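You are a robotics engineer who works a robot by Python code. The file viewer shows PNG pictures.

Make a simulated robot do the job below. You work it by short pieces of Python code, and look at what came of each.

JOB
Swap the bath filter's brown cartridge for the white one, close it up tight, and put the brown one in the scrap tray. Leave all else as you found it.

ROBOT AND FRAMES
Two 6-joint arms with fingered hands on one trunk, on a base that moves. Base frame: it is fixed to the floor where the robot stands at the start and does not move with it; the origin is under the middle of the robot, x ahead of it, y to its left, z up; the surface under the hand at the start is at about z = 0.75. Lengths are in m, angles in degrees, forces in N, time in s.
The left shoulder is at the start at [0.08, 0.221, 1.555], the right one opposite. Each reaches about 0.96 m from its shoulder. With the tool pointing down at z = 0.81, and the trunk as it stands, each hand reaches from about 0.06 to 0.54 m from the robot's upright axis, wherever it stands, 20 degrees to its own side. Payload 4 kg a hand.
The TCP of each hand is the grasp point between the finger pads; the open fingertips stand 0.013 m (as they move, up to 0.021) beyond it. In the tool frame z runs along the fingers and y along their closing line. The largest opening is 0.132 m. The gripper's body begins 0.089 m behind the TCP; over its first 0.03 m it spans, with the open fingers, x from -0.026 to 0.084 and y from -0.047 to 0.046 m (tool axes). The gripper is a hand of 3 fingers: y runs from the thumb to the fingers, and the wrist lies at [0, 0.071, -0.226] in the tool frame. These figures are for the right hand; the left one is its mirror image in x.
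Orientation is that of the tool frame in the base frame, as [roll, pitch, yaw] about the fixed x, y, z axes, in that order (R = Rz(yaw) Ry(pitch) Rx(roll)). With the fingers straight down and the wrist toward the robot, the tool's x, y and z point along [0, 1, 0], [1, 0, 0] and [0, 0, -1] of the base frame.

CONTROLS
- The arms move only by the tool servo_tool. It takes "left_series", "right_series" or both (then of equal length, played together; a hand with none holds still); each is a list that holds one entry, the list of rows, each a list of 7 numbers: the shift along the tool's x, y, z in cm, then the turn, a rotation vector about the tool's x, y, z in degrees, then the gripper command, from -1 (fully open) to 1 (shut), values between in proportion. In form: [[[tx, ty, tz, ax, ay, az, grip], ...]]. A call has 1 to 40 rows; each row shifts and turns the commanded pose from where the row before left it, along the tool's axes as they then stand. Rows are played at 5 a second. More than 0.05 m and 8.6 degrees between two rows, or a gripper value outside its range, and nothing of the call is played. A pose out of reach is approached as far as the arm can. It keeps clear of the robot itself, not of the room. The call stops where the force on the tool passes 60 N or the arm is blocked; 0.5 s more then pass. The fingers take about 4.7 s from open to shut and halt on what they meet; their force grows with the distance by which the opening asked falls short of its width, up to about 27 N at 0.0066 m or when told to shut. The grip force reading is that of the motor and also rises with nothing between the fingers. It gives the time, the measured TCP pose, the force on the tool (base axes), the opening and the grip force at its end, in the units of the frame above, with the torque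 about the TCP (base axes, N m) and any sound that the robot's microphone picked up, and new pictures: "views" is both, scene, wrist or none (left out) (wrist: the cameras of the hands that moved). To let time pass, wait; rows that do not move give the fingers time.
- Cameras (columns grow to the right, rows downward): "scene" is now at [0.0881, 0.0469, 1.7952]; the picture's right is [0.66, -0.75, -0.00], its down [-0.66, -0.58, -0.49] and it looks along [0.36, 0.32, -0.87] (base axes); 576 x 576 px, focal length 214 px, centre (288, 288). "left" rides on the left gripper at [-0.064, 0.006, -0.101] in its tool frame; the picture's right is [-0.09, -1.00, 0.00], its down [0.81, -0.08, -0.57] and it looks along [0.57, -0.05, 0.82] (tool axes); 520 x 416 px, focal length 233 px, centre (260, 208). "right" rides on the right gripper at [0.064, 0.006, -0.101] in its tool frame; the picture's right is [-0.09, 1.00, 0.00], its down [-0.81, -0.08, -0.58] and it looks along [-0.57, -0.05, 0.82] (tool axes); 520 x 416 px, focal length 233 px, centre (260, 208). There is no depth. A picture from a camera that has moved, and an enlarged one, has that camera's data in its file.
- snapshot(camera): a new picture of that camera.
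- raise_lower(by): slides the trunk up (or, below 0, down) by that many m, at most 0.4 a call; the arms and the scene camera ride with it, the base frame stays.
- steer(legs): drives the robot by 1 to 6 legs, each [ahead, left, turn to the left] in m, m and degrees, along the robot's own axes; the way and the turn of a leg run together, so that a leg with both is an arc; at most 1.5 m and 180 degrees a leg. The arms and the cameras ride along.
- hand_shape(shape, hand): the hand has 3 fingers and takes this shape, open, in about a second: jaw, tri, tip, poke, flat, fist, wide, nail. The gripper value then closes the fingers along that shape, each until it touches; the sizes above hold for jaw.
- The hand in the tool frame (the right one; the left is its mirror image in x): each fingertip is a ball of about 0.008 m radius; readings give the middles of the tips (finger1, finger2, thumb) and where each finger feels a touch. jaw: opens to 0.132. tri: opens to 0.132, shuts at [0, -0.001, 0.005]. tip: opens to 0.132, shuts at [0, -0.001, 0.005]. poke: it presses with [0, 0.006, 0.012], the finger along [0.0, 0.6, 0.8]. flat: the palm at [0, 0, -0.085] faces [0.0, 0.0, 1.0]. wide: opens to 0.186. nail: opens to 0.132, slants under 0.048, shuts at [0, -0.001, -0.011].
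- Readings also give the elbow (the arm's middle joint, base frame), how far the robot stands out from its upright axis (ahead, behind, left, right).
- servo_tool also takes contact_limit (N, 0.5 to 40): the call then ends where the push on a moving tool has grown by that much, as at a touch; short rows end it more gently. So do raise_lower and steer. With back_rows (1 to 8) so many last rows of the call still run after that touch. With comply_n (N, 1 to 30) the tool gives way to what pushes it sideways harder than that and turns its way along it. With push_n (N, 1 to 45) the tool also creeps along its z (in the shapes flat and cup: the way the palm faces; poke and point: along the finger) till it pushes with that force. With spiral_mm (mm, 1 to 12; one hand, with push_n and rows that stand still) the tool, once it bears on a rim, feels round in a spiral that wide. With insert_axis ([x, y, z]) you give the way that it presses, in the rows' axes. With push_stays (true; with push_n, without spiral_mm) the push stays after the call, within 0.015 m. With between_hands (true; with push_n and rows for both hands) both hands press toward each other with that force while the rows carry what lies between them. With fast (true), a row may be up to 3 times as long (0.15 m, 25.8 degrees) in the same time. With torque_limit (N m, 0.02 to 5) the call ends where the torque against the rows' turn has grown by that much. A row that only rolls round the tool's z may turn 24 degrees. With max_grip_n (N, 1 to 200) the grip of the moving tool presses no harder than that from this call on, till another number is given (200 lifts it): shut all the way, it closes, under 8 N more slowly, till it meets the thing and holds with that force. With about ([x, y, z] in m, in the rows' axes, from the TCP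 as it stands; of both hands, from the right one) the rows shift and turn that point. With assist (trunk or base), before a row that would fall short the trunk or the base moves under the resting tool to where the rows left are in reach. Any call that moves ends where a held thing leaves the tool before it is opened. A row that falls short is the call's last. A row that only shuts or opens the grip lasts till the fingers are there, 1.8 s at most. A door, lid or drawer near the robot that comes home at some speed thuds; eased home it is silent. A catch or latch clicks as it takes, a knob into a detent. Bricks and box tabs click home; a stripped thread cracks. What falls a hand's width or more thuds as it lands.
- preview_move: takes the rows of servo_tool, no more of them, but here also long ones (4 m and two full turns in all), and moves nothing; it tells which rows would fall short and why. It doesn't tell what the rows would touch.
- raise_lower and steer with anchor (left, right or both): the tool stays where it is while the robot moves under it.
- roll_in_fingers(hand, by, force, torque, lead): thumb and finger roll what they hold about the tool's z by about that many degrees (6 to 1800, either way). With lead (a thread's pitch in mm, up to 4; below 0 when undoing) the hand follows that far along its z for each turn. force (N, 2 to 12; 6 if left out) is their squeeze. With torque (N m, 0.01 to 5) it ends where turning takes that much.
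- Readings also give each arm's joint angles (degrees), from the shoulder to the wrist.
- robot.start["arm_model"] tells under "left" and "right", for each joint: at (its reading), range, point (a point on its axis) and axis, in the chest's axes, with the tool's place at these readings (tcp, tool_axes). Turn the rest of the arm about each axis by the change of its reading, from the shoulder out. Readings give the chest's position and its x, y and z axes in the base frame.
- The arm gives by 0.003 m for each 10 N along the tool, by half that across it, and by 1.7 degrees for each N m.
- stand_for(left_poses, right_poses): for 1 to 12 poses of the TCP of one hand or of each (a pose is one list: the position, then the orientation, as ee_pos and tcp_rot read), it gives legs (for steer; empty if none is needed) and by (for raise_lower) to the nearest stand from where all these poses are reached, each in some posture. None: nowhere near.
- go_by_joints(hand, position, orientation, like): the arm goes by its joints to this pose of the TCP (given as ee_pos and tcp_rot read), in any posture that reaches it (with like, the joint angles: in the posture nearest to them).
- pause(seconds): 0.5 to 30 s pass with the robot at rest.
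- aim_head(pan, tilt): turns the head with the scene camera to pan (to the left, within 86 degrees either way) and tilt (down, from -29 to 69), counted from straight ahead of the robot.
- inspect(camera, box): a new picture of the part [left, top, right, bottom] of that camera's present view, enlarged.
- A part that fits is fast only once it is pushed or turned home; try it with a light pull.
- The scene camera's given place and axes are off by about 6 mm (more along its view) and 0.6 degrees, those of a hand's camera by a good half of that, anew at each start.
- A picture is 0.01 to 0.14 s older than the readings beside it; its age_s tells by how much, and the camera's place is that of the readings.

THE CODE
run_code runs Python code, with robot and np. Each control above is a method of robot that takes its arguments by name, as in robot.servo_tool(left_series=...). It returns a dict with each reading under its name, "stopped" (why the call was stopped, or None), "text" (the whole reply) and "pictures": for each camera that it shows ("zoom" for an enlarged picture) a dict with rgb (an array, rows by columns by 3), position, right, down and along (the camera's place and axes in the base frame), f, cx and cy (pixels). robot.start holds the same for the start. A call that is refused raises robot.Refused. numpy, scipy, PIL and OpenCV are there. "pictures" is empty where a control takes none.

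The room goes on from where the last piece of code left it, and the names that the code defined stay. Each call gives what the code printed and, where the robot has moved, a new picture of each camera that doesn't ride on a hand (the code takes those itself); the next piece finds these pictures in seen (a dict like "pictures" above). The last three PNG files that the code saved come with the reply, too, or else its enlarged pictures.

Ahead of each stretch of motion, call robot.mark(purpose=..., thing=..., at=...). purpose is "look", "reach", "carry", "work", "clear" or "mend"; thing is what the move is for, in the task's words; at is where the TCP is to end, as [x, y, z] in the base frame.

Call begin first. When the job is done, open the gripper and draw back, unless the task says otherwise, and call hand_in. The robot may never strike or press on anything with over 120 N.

Request:
begin()

```text
The code runs in /workdir/runs/start0.
time_s: 0.0
left_ee_pos: [0.7293, 0.2222, 1.0233]
left_tcp_rot: [151.4, 0.1, 89.9]
left_force: [-0.4, 0.5, 0.1]
left_moment: [-0.03, 0.0, 0.01]
left_opening: 0.132
left_gripper_force: 0.2
left_shape: jaw
left_fingertips: [[-0.0118, 0.0744, 0.0048], [0.0122, 0.074, 0.0047], [-0.0002, -0.0754, 0.0045]]
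left_joint angles: [0.0, 36.7, 0.0, 56.6, 0.0, -104.5, 0.0]
left_elbow: [0.335, 0.2244, 1.2755]
right_ee_pos: [0.5637, 0.0656, 0.9907]
right_tcp_rot: [-179.9, 0.0, 90.0]
right_force: [-0.3, -0.1, 0.2]
right_moment: [0.0, -0.04, 0.0]
right_opening: 0.1319
right_gripper_force: 0.1
right_shape: jaw
right_fingertips: [[0.0122, 0.0742, 0.0043], [-0.0118, 0.0732, 0.0052], [0.0, -0.075, 0.0035]]
right_joint angles: [-27.4, 44.3, 0.0, 36.3, 19.1, -115.8, 30.3]
right_elbow: [0.3366, -0.0856, 1.3142]
trunk travel left (down, up): [-0.807, 0.033]
robot x, y, heading: [-0.001, 0.0012, -0.2]
stands out: [0.807, 0.29, 0.294, 0.316]
chest position: [0.0061, 0.0013, 1.5551]
chest axes: [[1.0, 0.0, -0.0036], [0.0, 1.0, -0.0008], [0.0036, 0.0008, 1.0]]
head pan, tilt: [41.3, 60.7]
at 0 s; pictures: scene
```

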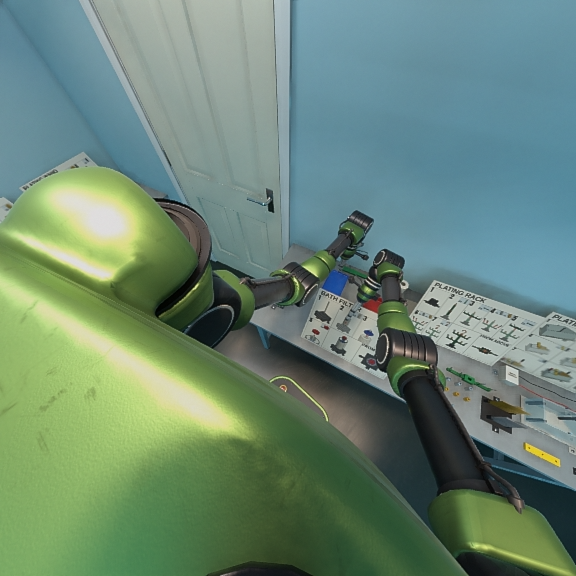

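```python
from PIL import Image
def save(p,name,scale=1):
    im=Image.fromarray(np.asarray(p['rgb']).astype(np.uint8))
    if scale!=1: im=im.resize((int(im.width*scale),int(im.height*scale)),Image.LANCZOS)
    im.save(name)
print(robot.start.keys())
z=robot.inspect(camera='scene',box=[290,240,430,380])
print(z['text'])
save(z['pictures']['zoom'],'a.png')
l=robot.snapshot(camera='left'); r=robot.snapshot(camera='right')
save(l['pictures']['left'],'l.png',2); save(r['pictures']['right'],'r.png',2)
print({k:v for k,v in z['pictures']['zoom'].items() if k!='rgb'}, z['pictures']['zoom']['rgb'].shape)
print(robot.start['arm_model'])
```

```text
dict_keys(['stopped', 'text', 'time_s', 'left_ee_pos', 'left_tcp_rot', 'left_force', 'left_moment', 'left_opening', 'left_gripper_force', 'left_shape', 'left_fingertips', 'left_joint angles', 'left_elbow', 'right_ee_pos', 'right_tcp_rot', 'right_force', 'right_moment', 'right_opening', 'right_gripper_force', 'right_shape', 'right_fingertips', 'right_joint angles', 'right_elbow', 'trunk travel left (down, up)', 'robot x, y, heading', 'stands out', 'chest position', 'chest axes', 'head pan, tilt', 'pictures', 'arm_model'])
4.11 times; it has an f, cx and cy of its own
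{'position': array([0.0881, 0.0469, 1.7952]), 'right': array([ 0.66  , -0.7513, -0.0017]), 'down': array([-0.6568, -0.5759, -0.4868]), 'along': array([ 0.3647,  0.3225, -0.8735]), 'f': 880.3, 'cx': -8.2, 'cy': 197.5, 'age_s': 0.033} (576, 576, 3)
{'left': {'at': [0.0, 36.67, 0.0, 56.63, 0.0, -104.51, 0.01], 'range': [[-107.0, 107.0], [-66.0, 124.0], [0.0, 0.0], [2.0, 147.0], [-164.0, 164.0], [-115.0, 115.0], [-172.0, 172.0]], 'point': [[0.0741, 0.2195, 0.1042], [0.0744, 0.2195, 0.0006], [0.142, 0.2196, -0.0894], [0.3298, 0.2198, -0.2766], [0.4414, 0.2198, -0.3078], [0.6735, 0.2198, -0.2935], [0.6602, 0.2198, -0.3623]], 'axis': [[-0.0036, -0.0008, 1.0], [0.0, -1.0, -0.0008], [0.0, 0.0, 0.0], [0.0, -1.0, -0.0008], [-0.9981, 0.0, -0.0612], [0.0, -1.0, -0.0009], [0.1908, -0.0009, 0.9816]], 'slides': [False, False, False, False, False, False, False], 'tcp': [0.7211, 0.22, -0.5252], 'tool_axes': [[-0.0003, 1.0, 0.0009], [0.8746, -0.0002, 0.4848], [0.4848, 0.0009, -0.8746]]}, 'right': {'at': [-27.39, 44.3, 0.0, 36.27, 19.12, -115.83, 30.28], 'range': [[-107.0, 107.0], [-66.0, 124.0], [0.0, 0.0], [2.0, 147.0], [-164.0, 164.0], [-115.0, 115.0], [-172.0, 172.0]], 'point': [[0.0741, -0.2222, 0.1038], [0.0744, -0.2221, 0.0002], [0.1445, -0.1859, -0.08], [0.3319, -0.0889, -0.2406], [0.4225, -0.0421, -0.2956], [0.6263, 0.0635, -0.3329], [0.5816, 0.0636, -0.3868]], 'axis': [[0.0036, 0.0008, -1.0], [0.4601, -0.8879, 0.0009], [0.0, 0.0, 0.0], [0.4601, -0.8879, 0.0009], [0.8764, 0.454, -0.1603], [0.3882, -0.8633, -0.3224], [-0.6382, 0.0005, -0.7699]], 'slides': [False, False, False, False, False, False, False], 'tcp': [0.557, 0.0637, -0.559], 'tool_axes': [[-0.0001, 1.0, 0.0008], [1.0, 0.0001, 0.006], [0.006, 0.0008, -1.0]]}}
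at 0 s; pictures: a.png, l.png, r.png
```

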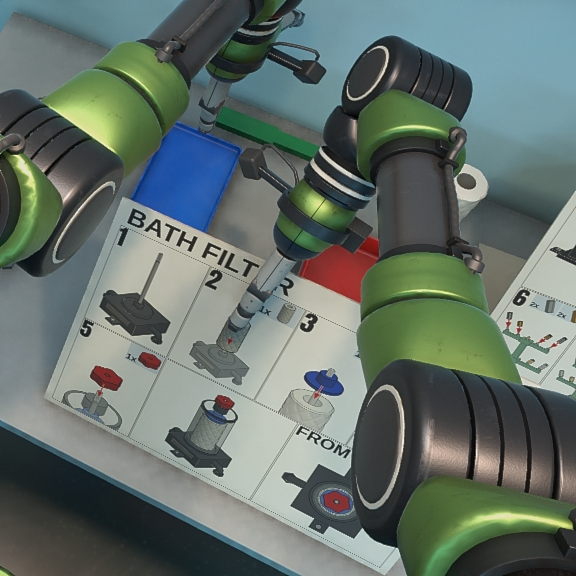

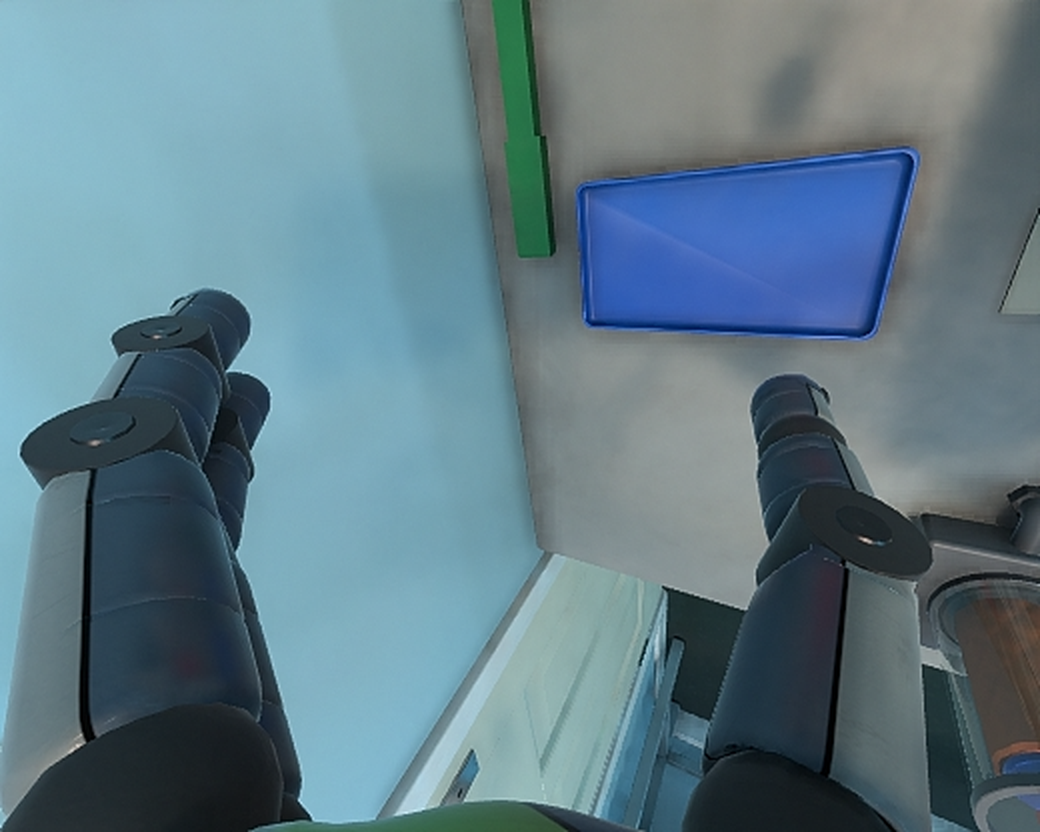

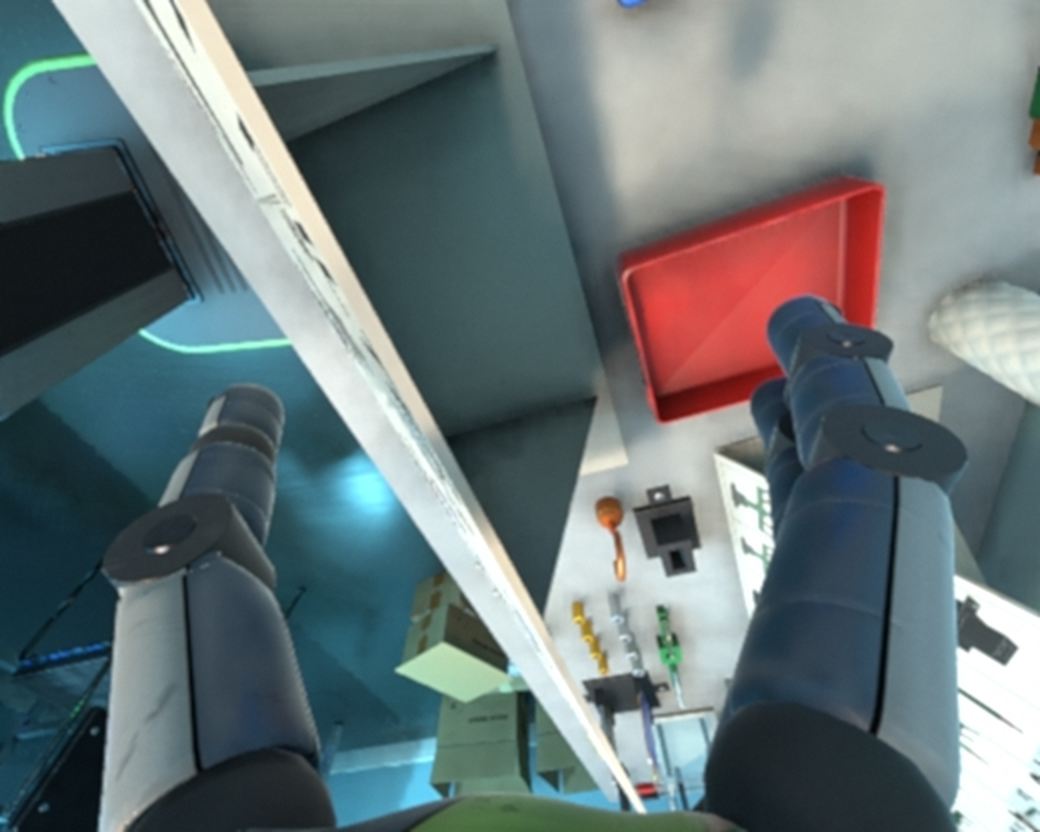

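```python
z=robot.inspect(camera='scene',box=[295,280,391,376]); save(z['pictures']['zoom'],'a.png',2)
z=robot.inspect(camera='scene',box=[230,230,350,350]); save(z['pictures']['zoom'],'b.png',1.5)
z=robot.inspect(camera='scene',box=[380,250,576,446]); save(z['pictures']['zoom'],'c.png',1.5)
for p in (l['pictures']['left'], r['pictures']['right']): print({k:v for k,v in p.items() if k!='rgb'})
```

```text
{'position': array([0.6862, 0.1579, 1.1147]), 'right': array([-0.8748, -0.0934, -0.4755]), 'down': array([-0.3415,  0.8149,  0.4684]), 'along': array([ 0.3437,  0.5721, -0.7446]), 'f': 232.6, 'cx': 260.0, 'cy': 208.0, 'age_s': 0.024}
{'position': array([0.5688, 0.1296, 1.0925]), 'right': array([ 0.9956, -0.0939, -0.0013]), 'down': array([-0.0761, -0.8146,  0.575 ]), 'along': array([-0.055 , -0.5724, -0.8181]), 'f': 232.6, 'cx': 260.0, 'cy': 208.0, 'age_s': 0.038}
at 0 s; pictures: a.png, b.png, c.png
```

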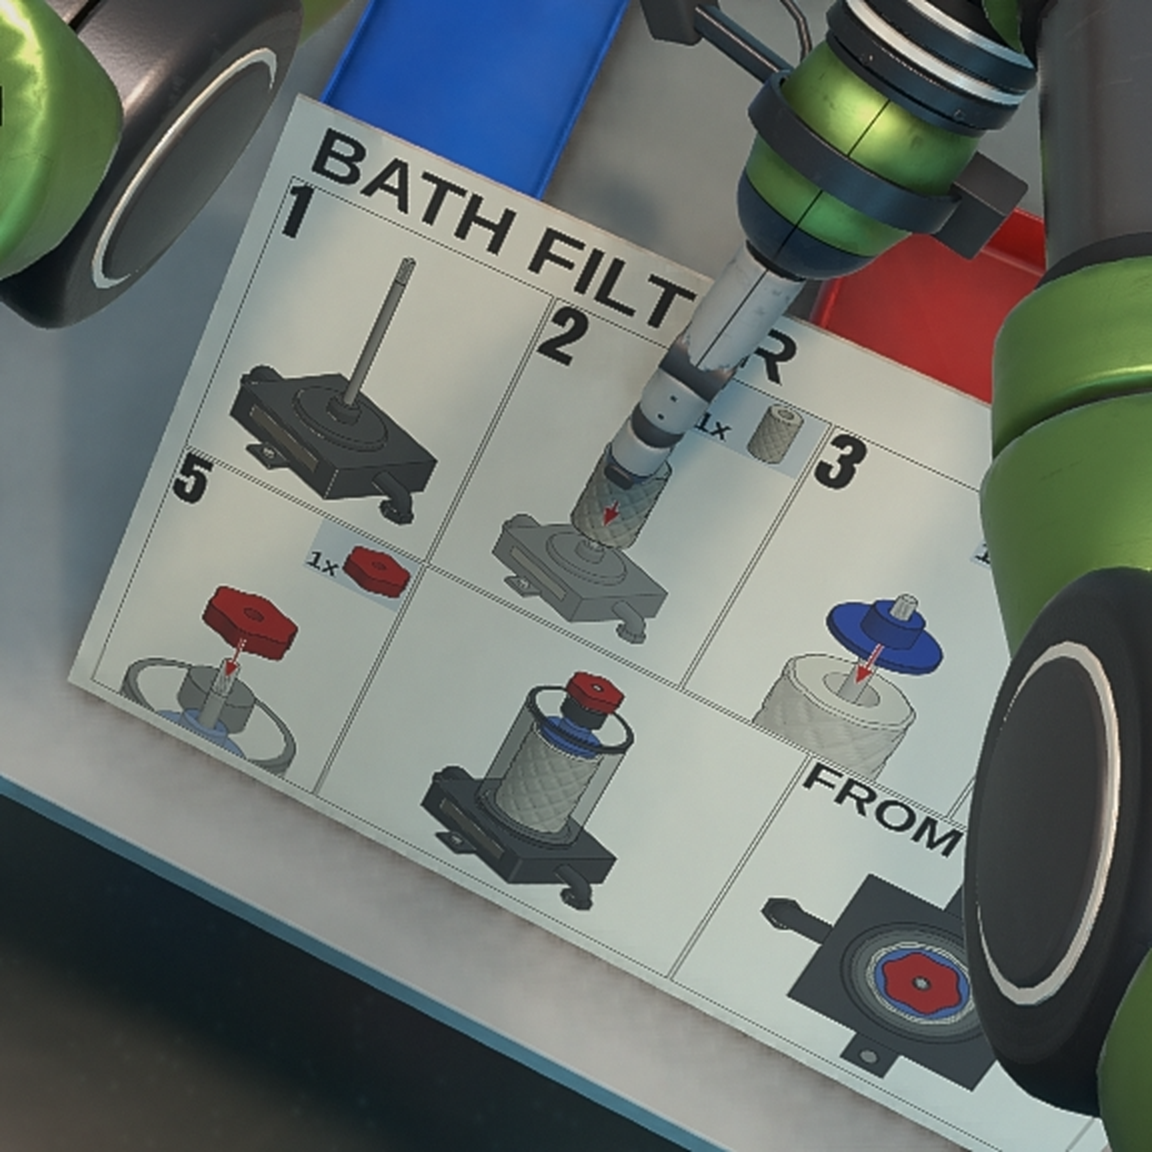

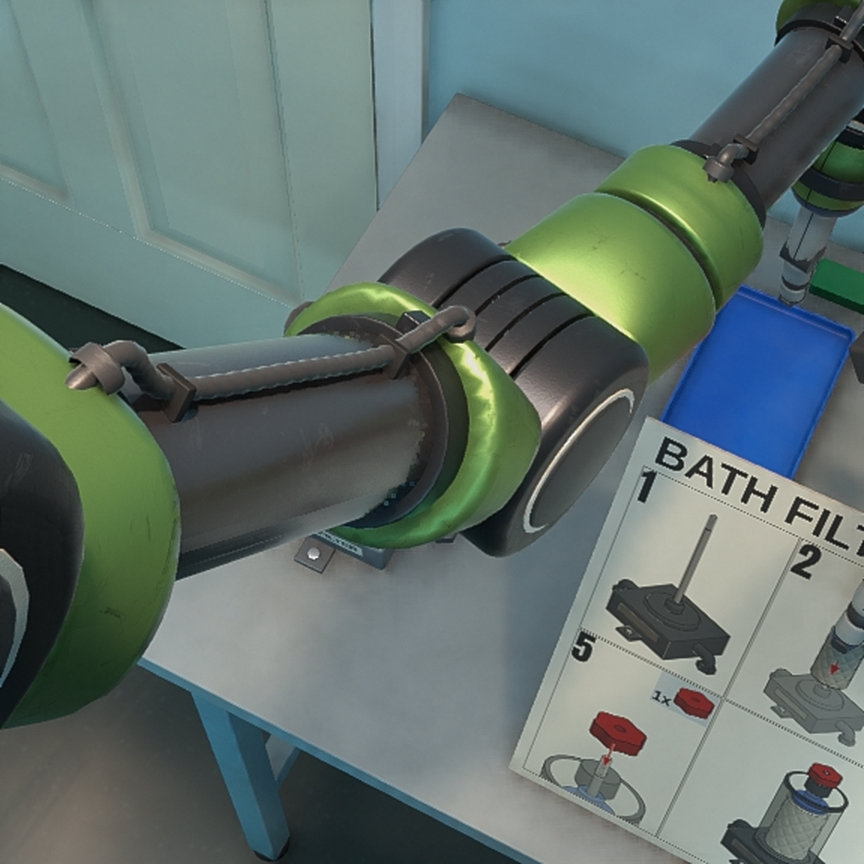

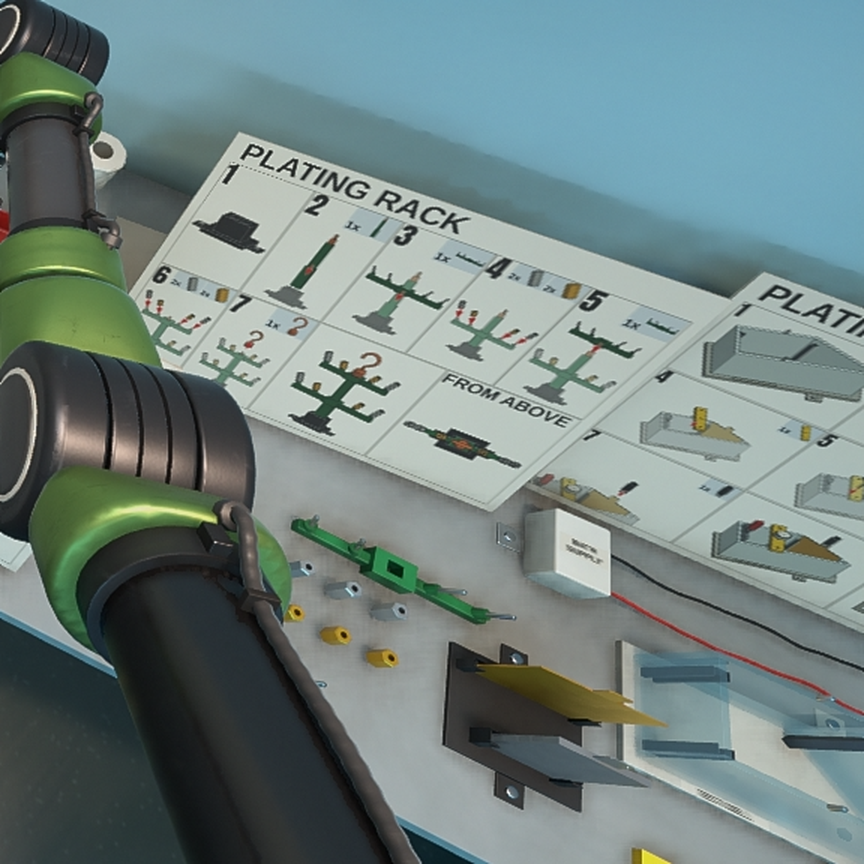

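```python
def ray(p,u,v):
    d=np.array(p['along'])+np.array(p['right'])*(u-p['cx'])/p['f']+np.array(p['down'])*(v-p['cy'])/p['f']
    return np.array(p['position'],float), d/np.linalg.norm(d)
def onz(p,u,v,z):
    o,d=ray(p,u,v); return o+d*(z-o[2])/d[2]
def proj(p,X):
    w=np.array(X,float)-np.array(p['position']); zz=w@np.array(p['along'])
    return np.array([p['cx']+p['f']*(w@np.array(p['right']))/zz, p['cy']+p['f']*(w@np.array(p['down']))/zz])
def tri(obs):
    A=np.zeros((3,3));b=np.zeros(3);rs=[]
    for p,u,v in obs:
        o,d=ray(p,u,v);M=np.eye(3)-np.outer(d,d);A+=M;b+=M@o;rs.append((o,M))
    X=np.linalg.solve(A,b); return X,[round(float(np.linalg.norm(M@(X-o))),4) for o,M in rs]
np.set_printoptions(precision=4,suppress=True)
S0=robot.start['pictures']['scene']; L0=l['pictures']['left']; R0=r['pictures']['right']
zA=robot.inspect(camera='scene',box=[290,240,430,380])['pictures']['zoom']
zB=robot.inspect(camera='scene',box=[230,230,350,350])['pictures']['zoom']
print('blue far left',tri([(zA,177,124),(L0,586/2,327/2)]))
print('blue far right',tri([(zA,242,148),(L0,580/2,185/2)]))
print('bench corner',tri([(zA,13,13),(L0,538/2,547/2)]))
for n,(u,v) in dict(bl_nl=(876,337),bl_nr=(917,150),bl_fl=(586,327),bl_fr=(580,185),green_end=(553,256),base_c=(918,517)).items(): print(n,onz(L0,u/2,v/2,0.76))
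for n,(u,v) in dict(r1=(620,260),r2=(885,185),r3=(660,422),white=(970,320)).items(): print(n,onz(R0,u/2,v/2,0.77))
print('bolt',onz(zB,314/1.5,553/1.5,0.752))
print('board bl',onz(zA,45,397,0.75),'br',onz(zA,388,574,0.75))
for h in (0.85,0.9,0.95,1.0): print('board tl',h,onz(zA,123,198,h))
print('white top',onz(zA,466,181,0.85))
print('edge',onz(zB,140/1.5,655/1.5,0.75),onz(zB,510/1.5,863/1.5,0.75), onz(zB,457/1.5,94/1.5,0.75))
z=robot.inspect(camera='left',box=[400,220,520,416]); save(z['pictures']['zoom'],'a.png',1.5)
z=robot.inspect(camera='right',box=[280,60,520,252]); save(z['pictures']['zoom'],'b.png',1.5)
```

```text
blue far left (array([0.8033, 0.3225, 0.7341]), [0.0055, 0.0055])
blue far right (array([0.841 , 0.2228, 0.7132]), [0.0047, 0.0047])
bench corner (array([0.8112, 0.6385, 0.7291]), [0.0061, 0.0061])
bl_nl [0.6063 0.2661 0.76  ]
bl_nr [0.6343 0.1645 0.76  ]
bl_fl [0.7983 0.3164 0.76  ]
bl_fr [0.823 0.211 0.76 ]
green_end [0.8369 0.2656 0.76  ]
base_c [0.5244 0.384  0.76  ]
r1 [0.6277 0.0277 0.77  ]
r2 [0.7918 0.0591 0.77  ]
r3 [ 0.6657 -0.1134  0.77  ]
white [ 0.8864 -0.0406  0.77  ]
bolt [0.3871 0.414  0.752 ]
board bl [0.3598 0.2026 0.75  ] br [ 0.4558 -0.206   0.75  ]
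board tl 0.85 [0.5885 0.2742 0.85  ]
board tl 0.9 [0.562  0.2622 0.9   ]
board tl 0.95 [0.5355 0.2502 0.95  ]
board tl 1.0 [0.5091 0.2381 1.    ]
white top [ 0.8883 -0.0311  0.85  ]
edge [0.2474 0.4538 0.75  ] [0.309  0.1612 0.75  ] [0.7922 0.6218 0.75  ]
at 0 s; pictures: a.png, b.png
```

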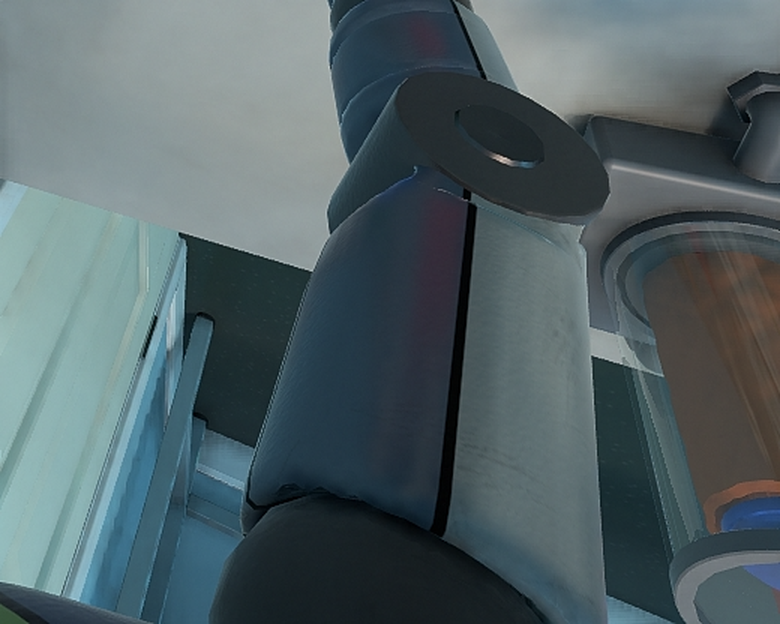

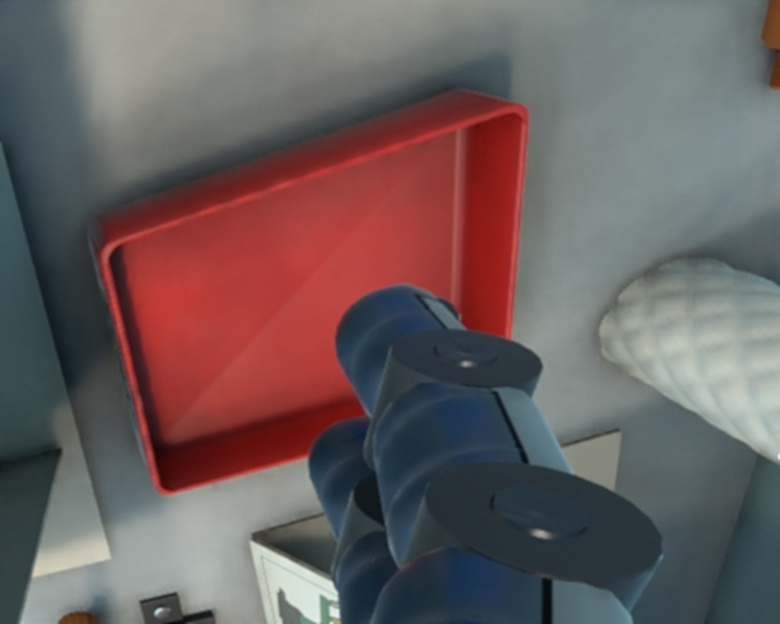

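```python
zC=robot.inspect(camera='scene',box=[220,300,412,492])['pictures']['zoom']; save(zC,'a.png',1.5)
zD=robot.inspect(camera='right',box=[0,0,260,208])['pictures']['zoom']; save(zD,'b.png',2)
zE=robot.inspect(camera='left',box=[240,256,440,416])['pictures']['zoom']; save(zE,'c.png',2)
print(zD['rgb'].shape)
```

```text
(416, 520, 3)
at 0 s; pictures: a.png, b.png, c.png
```

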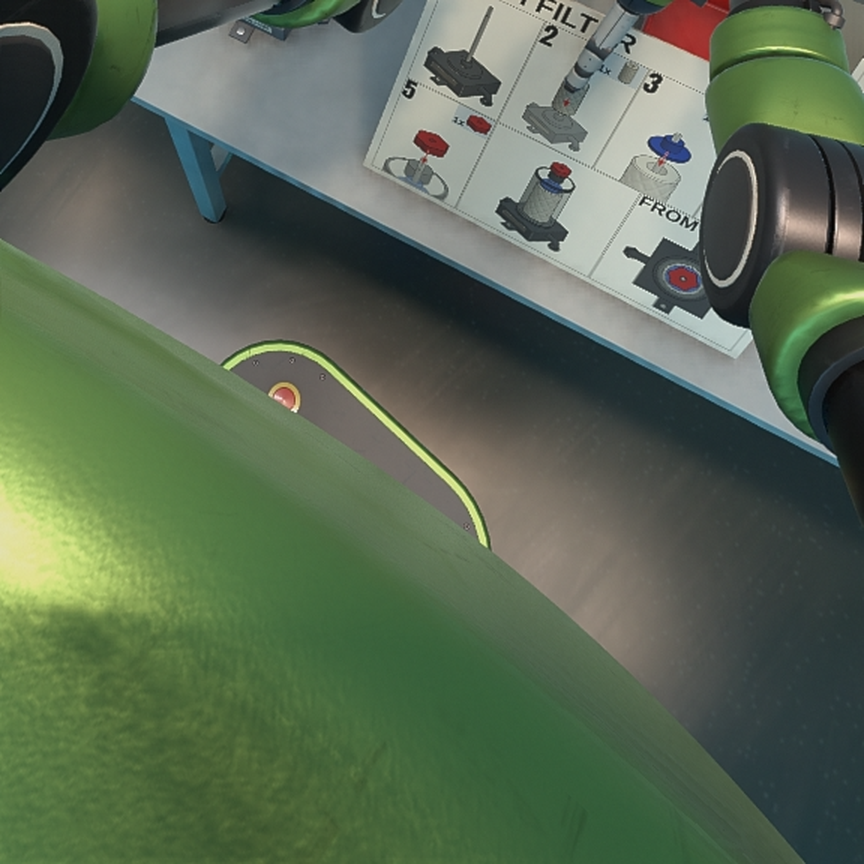

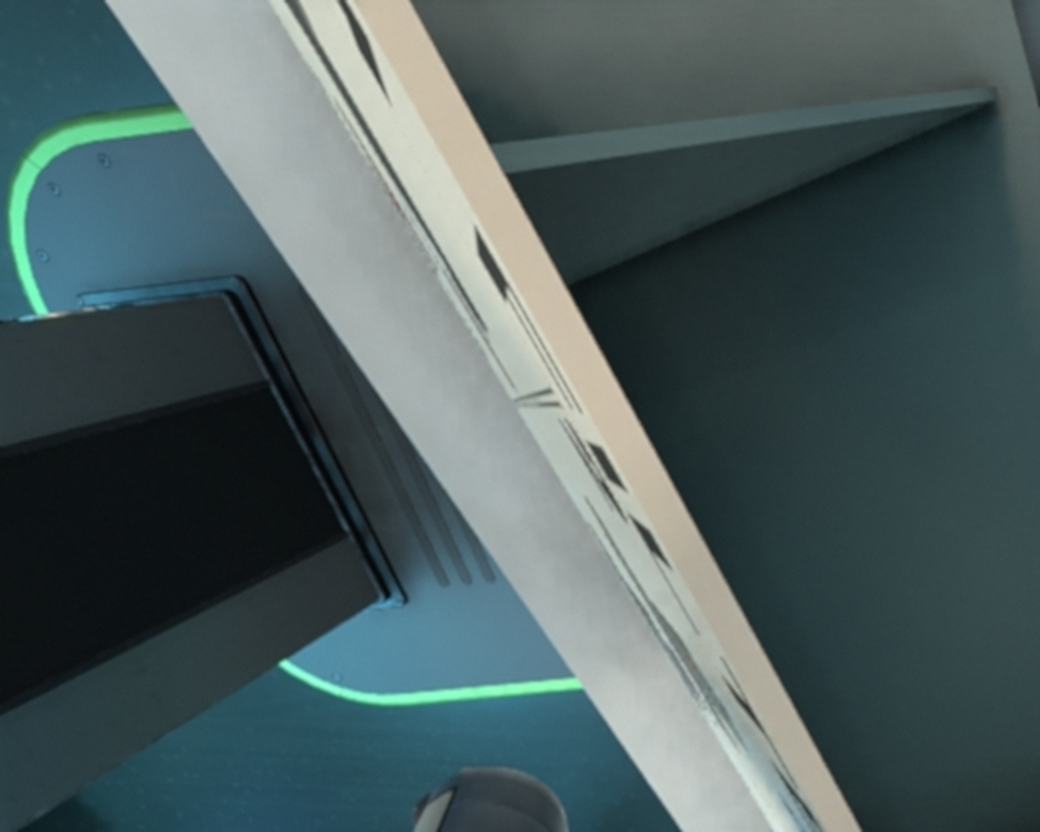

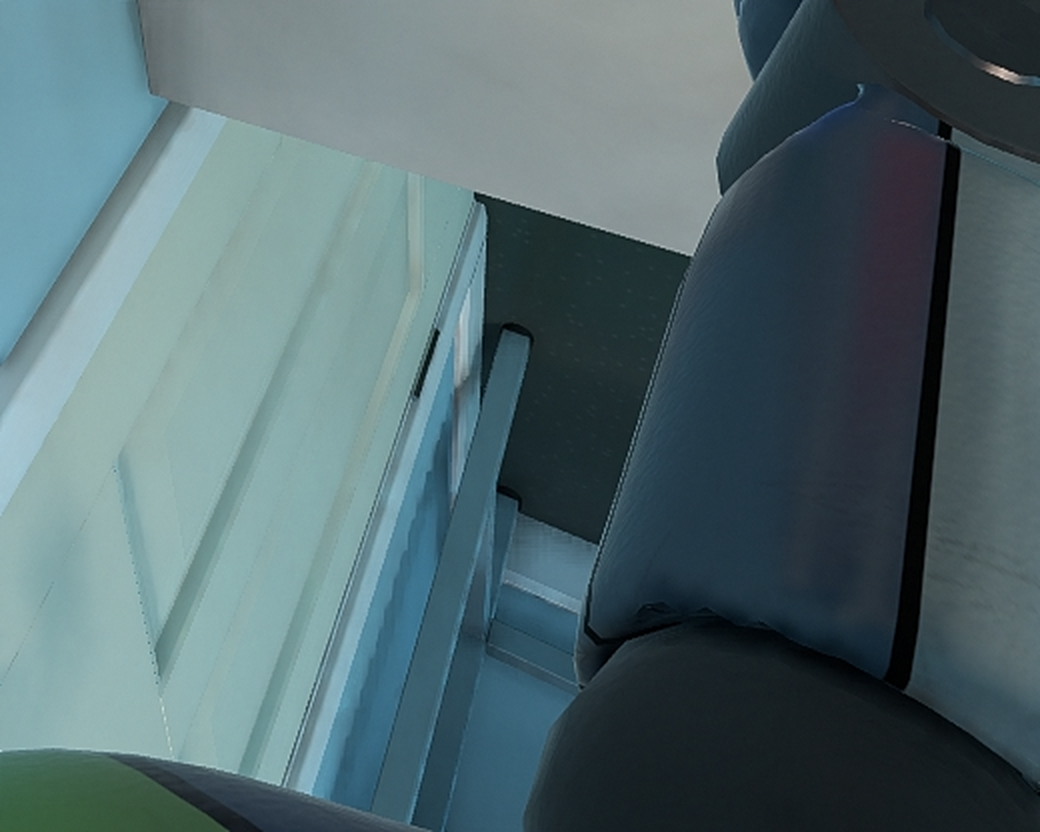

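```python
from scipy.spatial.transform import Rotation as Rot, Slerp
from scipy.optimize import least_squares
print('leg foot',onz(zC,213/1.5,221/1.5,0.0))
for h in (0.15,0.2,0.25,0.3):
    print(h,'base front',onz(zC,400/1.5,425/1.5,h),onz(zC,225/1.5,365/1.5,h),onz(zC,488/1.5,545/1.5,h),'col',onz(zD,238/2,280/2,h),onz(zD,405/2,600/2,h),'sides',onz(zD,180/2,110/2,h),onz(zD,570/2,688/2,h))
# board top edge from two views
o1,d1=ray(zA,123,198); o2,d2=ray(zA,360,303)
n1=np.cross(d1,d2); 
for (u,v) in ((360,0),(612,420),(830,830)):
    o,d=ray(zD,u/2,v/2); t=((o1-o)@n1)/(d@n1); print('board top',o+t*d)
AM=robot.start['arm_model']
def fk(hand,q,full=False):
    m=AM[hand]; R=np.eye(3); t=np.zeros(3); pts=[]
    for i in range(7):
        a=np.array(m['axis'][i]); p=np.array(m['point'][i]); pts.append(R@p+t)
        if np.linalg.norm(a)<0.5: continue
        Ri=Rot.from_rotvec(a/np.linalg.norm(a)*np.radians(q[i]-m['at'][i])).as_matrix()
        t=t+R@(p-Ri@p); R=R@Ri
    P=R@np.array(m['tcp'])+t; Rt=R@np.array(m['tool_axes']).T
    return (P,Rt,pts) if full else (P,Rt)
IDX=[0,1,3,4,5,6]
def ik(hand,P,R,chest,q0):
    cp,cR=chest; Pc=cR.T@(np.array(P)-cp); Rc=cR.T@R
    rg=np.array(AM[hand]['range'])[IDX]
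    def f(x):
        q=np.zeros(7); q[IDX]=x; p,r_=fk(hand,q)
        return np.r_[(p-Pc)*100, Rot.from_matrix(r_@Rc.T).as_rotvec()*30]
    x0=np.clip(np.array(q0,float)[IDX],rg[:,0]+0.5,rg[:,1]-0.5)
    s=least_squares(f,x0,bounds=(rg[:,0],rg[:,1]),max_nfev=60)
    q=np.zeros(7); q[IDX]=s.x
    return q,float(np.linalg.norm(s.fun))
def chest_at(x,y,h,z): 
    R=Rot.from_euler('z',h,degrees=True).as_matrix(); return (np.array([x,y,z])+R@[0.006,0,0],R)
def Rdown(a):
    # tool z down, tool y (thumb->fingers) pointing at azimuth a
    a=np.radians(a); y=np.array([np.cos(a),np.sin(a),0]); z=np.array([0,0,-1.]); return np.c_[np.cross(y,z),y,z]
def rpy(R): return Rot.from_matrix(R).as_euler('xyz',degrees=True)
def Rof(e): return Rot.from_euler('xyz',e,degrees=True).as_matrix()
print(rpy(Rdown(0)))
def scan(hand,P,ch,azs=range(-180,180,30)):
    out=[]
    for a in azs:
        best=None
        for j7 in (-120,0,120):
            q,e=ik(hand,P,Rdown(a),ch,[0,40,0,60,0,-80,j7])
            if best is None or e<best[1]: best=(q,e)
            if e<0.01: break
        out.append((a,best))
    return out
ch=chest_at(0,0,0,1.555)
for P in ([0.455,0.43,0.93],[0.455,0.43,1.12]):
    print(P)
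    for a,(q,e) in scan('left',P,ch): print(a,q.round(0),round(e,2))
```

```text
leg foot [0.2891 0.4558 0.    ]
0.15 base front [ 0.2391 -0.0082  0.15  ] [0.1235 0.2517 0.15  ] [ 0.2011 -0.2017  0.15  ] col [-0.1376  0.123   0.15  ] [-0.1332 -0.1698  0.15  ] sides [-0.1149  0.2389  0.15  ] [ 0.0009 -0.2852  0.15  ]
0.2 base front [ 0.2345 -0.0065  0.2   ] [0.1224 0.2455 0.2   ] [ 0.1977 -0.1941  0.2   ] col [-0.1002  0.1233  0.2   ] [-0.096 -0.154  0.2  ] sides [-0.0786  0.2331  0.2   ] [ 0.031  -0.2632  0.2   ]
0.25 base front [ 0.2299 -0.0048  0.25  ] [0.1214 0.2393 0.25  ] [ 0.1943 -0.1866  0.25  ] col [-0.0627  0.1237  0.25  ] [-0.0588 -0.1381  0.25  ] sides [-0.0423  0.2273  0.25  ] [ 0.0612 -0.2412  0.25  ]
0.3 base front [ 0.2253 -0.0031  0.3   ] [0.1203 0.233  0.3   ] [ 0.1908 -0.179   0.3   ] col [-0.0252  0.124   0.3   ] [-0.0215 -0.1222  0.3   ] sides [-0.0061  0.2215  0.3   ] [ 0.0913 -0.2191  0.3   ]
board top [0.5252 0.1433 1.0113]
board top [0.5321 0.1167 1.0104]
board top [0.5412 0.0754 1.0117]
[180.   0.  90.]
[0.455, 0.43, 0.93]
-180 [ 35.  -2.   0.  94.  25. -60. 139.] 0.0
-150 [  26.   -4.    0.   96.   -7.  -52. -172.] 1.87
-120 [  24.   -2.    0.   94.  -26.  -61. -138.] 0.0
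-90 [  20.    3.    0.   89.  -38.  -78. -107.] 0.0
-60 [ 20.   8.   0.  82. -40. -97. -83.] 0.0
-30 [  22.   14.    0.   75.  -33. -112.  -58.] 0.0
0 [  26.   20.    0.   62.  -19. -115.  -30.] 3.5
30 [  29.   26.    0.   50.    0. -115.    1.] 4.84
60 [  33.   19.    0.   63. -161.  115. -149.] 3.37
90 [  37.   14.    0.   75. -147.  112. -121.] 0.0
120 [  39.    8.    0.   82. -140.   96.  -96.] 0.0
150 [ 38.   2.   0.  89.  38. -78. 108.] 0.0
[0.455, 0.43, 1.12]
-180 [ 35.   4.   0. 120.  21. -90. 152.] 0.0
-150 [  25.    2.    0.  122.   -6.  -84. -172.] 3.19
-120 [  24.    4.    0.  120.  -22.  -90. -151.] 0.0
-90 [  20.    8.    0.  115.  -38. -103. -126.] 0.0
-60 [  21.   11.    0.  108.  -45. -115. -104.] 2.21
-30 [  25.    9.    0.  103.  -41. -115.  -79.] 10.26
0 [  30.    6.    0.  100.  -25. -115.  -45.] 16.9
30 [  29.    4.    0.   99.    1. -115.    1.] 19.58
60 [  29.    6.    0.  100.   26. -115.   47.] 16.69
90 [  33.   10.    0.  103.   41. -115.   80.] 9.95
120 [  38.   12.    0.  108.   45. -115.  105.] 1.89
150 [  38.    8.    0.  115.   38. -103.  127.] 0.0
at 0 s; pictures: none, as the robot has not moved
```

```python
TH=np.radians(13); UU=np.array([np.cos(TH),np.sin(TH),0]); VV=np.array([-np.sin(TH),np.cos(TH),0])
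def B(u,v,z): return UU*u+VV*v+np.array([0,0,z])
def uv(P): return np.array([np.dot(P,UU),np.dot(P,VV),P[2]])
def evalstand(u,v,h,zc,verbose=False):
    b=B(u,v,0); ch=chest_at(b[0],b[1],h,zc); res=[]
    keys=[('left',B(.54,.316,1.13),150),('left',B(.54,.316,.93),150),('left',B(.54,.316,.93),90),('left',B(.42,.22,.76),150),('left',B(.70,.27,.86),150),
          ('right',B(.54,.316,.86),140),('right',B(.54,.316,1.06),140),('right',B(.71,-.19,.83),120),('right',B(.857,-.234,.83),120),('right',B(.5,.05,1.08),150)]
    for hand,P,rel in keys:
        sh=ch[0]+ch[1]@np.array(AM[hand]['point'][1]); d=P-sh; a=np.degrees(np.arctan2(d[1],d[0]))+rel
        q,e=ik(hand,P,Rdown(a),ch,[0,20,0,80,30 if hand=='left' else -30,-70,120 if hand=='left' else -120])
        res.append(e)
        if verbose: print(hand,P.round(3),round(a),q.round(0),round(e,2))
    return max(res)
for st in [(0.14,0.08,30,1.47),(0.19,0.07,35,1.53),(0.21,0.05,38,1.555)]:
    print(st,B(st[0],st[1],0)); evalstand(*st,verbose=True)
```

```text
(0.14, 0.08, 30, 1.47) [0.1184 0.1094 0.    ]
left [0.455 0.429 1.13 ] 163 [ -10.    8.    0.  135.   24. -107.  158.] 0.0
left [0.455 0.429 0.93 ] 163 [-11.  -8.   0. 114.  23. -74. 144.] 0.0
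left [0.455 0.429 0.93 ] 103 [  -6.    2.    0.  103.   42. -109.   93.] 0.0
left [0.36  0.309 0.76 ] 144 [-28. -21.   0.  97.  33. -48. 125.] 0.0
left [0.621 0.421 0.86 ] 158 [-17.  17.   0.  73.  25. -58. 139.] 0.0
right [0.455 0.429 0.86 ] 212 [ -48.   10.    0.   83.  -30.  -66. -128.] 0.0
right [0.455 0.429 1.06 ] 212 [ -48.   16.    0.  108.  -27.  -94. -144.] 0.0
right [ 0.735 -0.025  0.83 ] 122 [  19.    4.    0.   85.  -38.  -76. -106.] 0.0
right [ 0.888 -0.035  0.83 ] 121 [ 23.  32.   0.  44. -41. -64. -99.] 0.0
right [0.476 0.161 1.08 ] 199 [ -29.  -15.    0.  147.  -25. -100. -152.] 0.91
(0.19, 0.07, 35, 1.53) [0.1694 0.1109 0.    ]
left [0.455 0.429 1.13 ] 165 [-13.  -3.   0. 135.  23. -98. 153.] 0.0
left [0.455 0.429 0.93 ] 165 [-13. -13.   0. 109.  25. -65. 139.] 0.0
left [0.455 0.429 0.93 ] 105 [  -9.   -3.    0.   99.   40. -102.   86.] 0.0
left [0.36  0.309 0.76 ] 144 [-31. -21.   0.  85.  41. -39. 113.] 0.0
left [0.621 0.421 0.86 ] 159 [-21.  14.   0.  67.  28. -50. 133.] 0.0
right [0.455 0.429 0.86 ] 218 [ -50.    6.    0.   78.  -33.  -58. -122.] 0.0
right [0.455 0.429 1.06 ] 218 [ -50.    8.    0.  109.  -28.  -87. -140.] 0.0
right [ 0.735 -0.025  0.83 ] 120 [ 25.  -4.   0.  84. -40. -69. -99.] 0.0
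right [ 0.888 -0.035  0.83 ] 119 [ 29.  23.   0.  49. -43. -61. -95.] 0.0
right [0.476 0.161 1.08 ] 209 [ -37.  -32.    0.  147.  -26.  -85. -142.] 0.21
(0.21, 0.05, 38, 1.555) [0.1934 0.096  0.    ]
left [0.455 0.429 1.13 ] 168 [-13.  -6.   0. 133.  23. -93. 151.] 0.0
left [0.455 0.429 0.93 ] 168 [-13. -14.   0. 105.  26. -61. 137.] 0.0
left [0.455 0.429 0.93 ] 108 [ -8.  -4.   0.  96.  40. -99.  83.] 0.0
left [0.36  0.309 0.76 ] 148 [-29. -21.   0.  80.  45. -36. 107.] 0.0
left [0.621 0.421 0.86 ] 162 [-22.  14.   0.  63.  30. -46. 130.] 0.0
right [0.455 0.429 0.86 ] 222 [ -51.    7.    0.   72.  -35.  -55. -119.] 0.0
right [0.455 0.429 1.06 ] 222 [ -51.    7.    0.  106.  -28.  -84. -138.] 0.0
right [ 0.735 -0.025  0.83 ] 121 [ 26.  -7.   0.  83. -42. -67. -95.] 0.0
right [ 0.888 -0.035  0.83 ] 119 [ 31.  19.   0.  50. -43. -60. -93.] 0.0
right [0.476 0.161 1.08 ] 217 [ -42.  -35.    0.  145.  -27.  -80. -139.] 0.0
at 0 s; pictures: none, as the robot has not moved
```

```python
st=dict(robot.start)
def upd(r):
    global st
    st={**st,**r}; return r
def pose(h): return np.array(st[h+'_ee_pos'],float), Rof(st[h+'_tcp_rot'])
def chest(): return np.array(st['chest position'],float), np.array(st['chest axes'],float).T
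def mkrows(P0,R0,poses,grips):
    rows=[]
    if np.isscalar(grips): grips=[grips]*len(poses)
    for (P,R),g in zip(poses,grips):
        rows.append([*map(float,R0.T@(P-P0)*100),*map(float,Rot.from_matrix(R0.T@R).as_rotvec(degrees=True)),float(np.clip(g,-1,1))]); P0,R0=P,R
    return rows
def ss(t): t=np.clip(t,0,1); return t*t*(3-2*t)
def trap(t,a=0.25):
    t=float(np.clip(t,0,1)); v=1/(1-a)
    return v*t*t/(2*a) if t<a else (1-v*(1-t)**2/(2*a) if t>1-a else v*(t-a/2))
def show(r,hands=('left','right')):
    print('t',r.get('time_s'),'stopped:',r.get('stopped'))
    for h in hands:
        print(h,r.get(h+'_ee_pos'),r.get(h+'_tcp_rot'),'F',r.get(h+'_force'),'M',r.get(h+'_moment'),'open',r.get(h+'_opening'),'gf',r.get(h+'_gripper_force'),'q',r.get(h+'_joint angles'))
    known=set(robot.start.keys())
    for k in r:
        if k not in known: print('  ',k,':',r[k])
def ikpos(hand,P,q,ch):
    cp,cR=ch; Pc=cR.T@(P-cp); q=np.array(q,float)
    def f(x):
        qq=q.copy(); qq[[0,1,3]]=x; return (fk(hand,qq)[0]-Pc)*100
    s=least_squares(f,q[[0,1,3]]); q[[0,1,3]]=s.x; return q
STAND=(*B(0.17,0.05,0)[:2],35)
Rs=Rot.from_euler('z',35,degrees=True).as_matrix(); bs=B(0.17,0.05,0)
tg={'left':(Rs.T@(np.array([0.455,0.43,1.09])-bs),Rs.T@Rdown(150),[0,0,0,120,30,-90,130]),
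    'right':(Rs.T@(B(0.60,0.05,1.09)-bs),Rs.T@Rdown(198),[-20,-20,0,130,-20,-80,-150])}
ch=chest(); N=34; plan={}; body={}
for h in ('left','right'):
    P0,R0=pose(h); q0=np.array(st[h+'_joint angles']); P1,R1,g=tg[h]; q1,e=ik(h,P1,R1,ch,g); print(h,P1,q1.round(0),e)
    Rerr=Rot.from_matrix((ch[1]@fk(h,q0)[1]).T@R0).as_rotvec()
    ps=[];bd=[]
    for i in range(1,N+1):
        t=i/N; s=trap((t-0.06)/0.94,0.18)
        P=P0+(P1-P0)*s; P[2]=P0[2]+(1.115-P0[2])*ss(t/0.25)+(P1[2]-1.115)*ss((t-0.65)/0.35)
        if h=='right': P[:2]=(P0+(P1-P0)*ss((t-0.08)/0.8))[:2]
        q=ikpos(h,P,q0+(q1-q0)*s+np.array([0,0,0,0,0,3*ss(t/0.1)*(1-s),0]),ch)
        R=ch[1]@fk(h,q)[1]@Rot.from_rotvec(Rerr*(1-s)).as_matrix(); R=Rot.from_matrix(R).as_matrix()
        ps.append((P,R)); pts=np.array([P+R@np.array(x) for x in ([0,.08,.013],[0,-.08,.013],[0.084*(1 if h=='right' else -1),0,-.1],[0,.071,-.226])]); bd.append(pts)
        if i%3==1: print(i,P.round(3),q.round(0),'low',pts[:,2].min().round(3))
    plan[h]=mkrows(P0,R0,ps,-1); body[h]=bd
    a=np.array(plan[h]); print('max',np.linalg.norm(a[:,:3],axis=1).max(),np.linalg.norm(a[:,3:6],axis=1).max())
print([round(float(np.linalg.norm(a[:,None]-b[None],axis=2).min()),2) for a,b in zip(body['left'],body['right'])])
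print(robot.preview_move(left_series=[plan['left']],right_series=[plan['right']])['text'])
```

```text
left [0.443  0.1086 1.09  ] [ -8.  -3.   0. 122.  33. -94. 133.] 3.43782457251037e-14
1 [0.729 0.222 1.027] [   0.   38.    0.   55.    0. -104.    0.] low 0.977
4 [0.726 0.221 1.065] [  -0.   27.    0.   76.    0. -101.    2.] low 1.002
7 [0.706 0.213 1.107] [  -1.   20.    0.   91.    3. -101.   11.] low 1.038
10 [0.674 0.2   1.115] [  -3.   15.    0.  100.    6. -100.   26.] low 1.046
13 [0.641 0.187 1.115] [ -5.  10.   0. 106.  10. -99.  41.] low 1.051
16 [0.608 0.174 1.115] [ -7.   7.   0. 111.  14. -98.  56.] low 1.058
19 [0.575 0.161 1.115] [ -9.   4.   0. 115.  18. -98.  72.] low 1.067
22 [0.543 0.148 1.115] [-10.   2.   0. 119.  21. -97.  87.] low 1.078
25 [0.51  0.135 1.111] [-10.   0.   0. 122.  25. -96. 102.] low 1.085
28 [0.477 0.122 1.103] [ -9.  -1.   0. 123.  29. -95. 117.] low 1.085
31 [0.452 0.112 1.094] [ -9.  -2.   0. 123.  32. -94. 129.] low 1.08
34 [0.443 0.109 1.09 ] [ -8.  -3.   0. 122.  33. -94. 133.] low 1.077
max 1.68201308598184 5.402254237413964
right [ 0.3987 -0.1611  1.09  ] [ -18.  -14.    0.  133.  -22.  -85. -150.] 6.049561637779282e-14
1 [0.564 0.066 0.995] [ -27.   45.    0.   34.   19. -115.   30.] low 0.982
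4 [0.563 0.064 1.047] [ -27.   64.    0.    4.   19. -112.   28.] low 1.023
7 [0.553 0.051 1.105] [ -26.   11.    0.  105.   16. -111.   16.] low 1.044
10 [0.535 0.026 1.115] [ -23.    5.    0.  113.   11. -107.   -5.] low 1.045
13 [ 0.511 -0.007  1.115] [ -19.   -2.    0.  119.    7. -104.  -25.] low 1.042
16 [ 0.484 -0.044  1.115] [ -14.   -7.    0.  125.    2. -101.  -46.] low 1.045
19 [ 0.457 -0.081  1.115] [-10. -11.   0. 130.  -3. -98. -67.] low 1.052
22 [ 0.433 -0.115  1.115] [ -7. -14.   0. 134.  -7. -95. -87.] low 1.065
25 [ 0.413 -0.142  1.111] [  -7.  -15.    0.  136.  -12.  -91. -108.] low 1.076
28 [ 0.401 -0.158  1.103] [ -10.  -15.    0.  136.  -17.  -88. -129.] low 1.081
31 [ 0.399 -0.161  1.094] [ -16.  -14.    0.  134.  -20.  -86. -145.] low 1.08
34 [ 0.399 -0.161  1.09 ] [ -18.  -14.    0.  133.  -22.  -85. -150.] low 1.077
max 2.2083344649205 55.64122484747479
[0.12, 0.1, 0.09, 0.09, 0.08, 0.08, 0.08, 0.07, 0.07, 0.07, 0.08, 0.08, 0.09, 0.1, 0.12, 0.13, 0.15, 0.16, 0.18, 0.18, 0.18, 0.19, 0.19, 0.2, 0.2, 0.21, 0.21, 0.22, 0.22, 0.23, 0.23, 0.22, 0.22, 0.22]
right hand would fall short: row 5, 6, 7, 8, 9, 10, 11, 12, 13, 14, 15, 16, 17, 18, 19, 20, 21, 22, 23, 24, 25, 26, 27, 28, 29, 30, 31, 32, 33, 34 (row 5: joint 3, 5 at its end (1 is at the shoulder); short by 0.012 m and 1.0 degrees; another posture of the arm reaches the last pose; with assist the robot looks for a place from which the rows are in reach)
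left fingertips at the last pose, as now bent (base frame): [[0.42, 0.179, 1.087], [0.399, 0.169, 1.087], [0.473, 0.039, 1.087]]
right fingertips at the last pose, as now bent (base frame): [[0.323, -0.152, 1.087], [0.33, -0.129, 1.087], [0.469, -0.184, 1.088]]
at 0 s; pictures: scene
```

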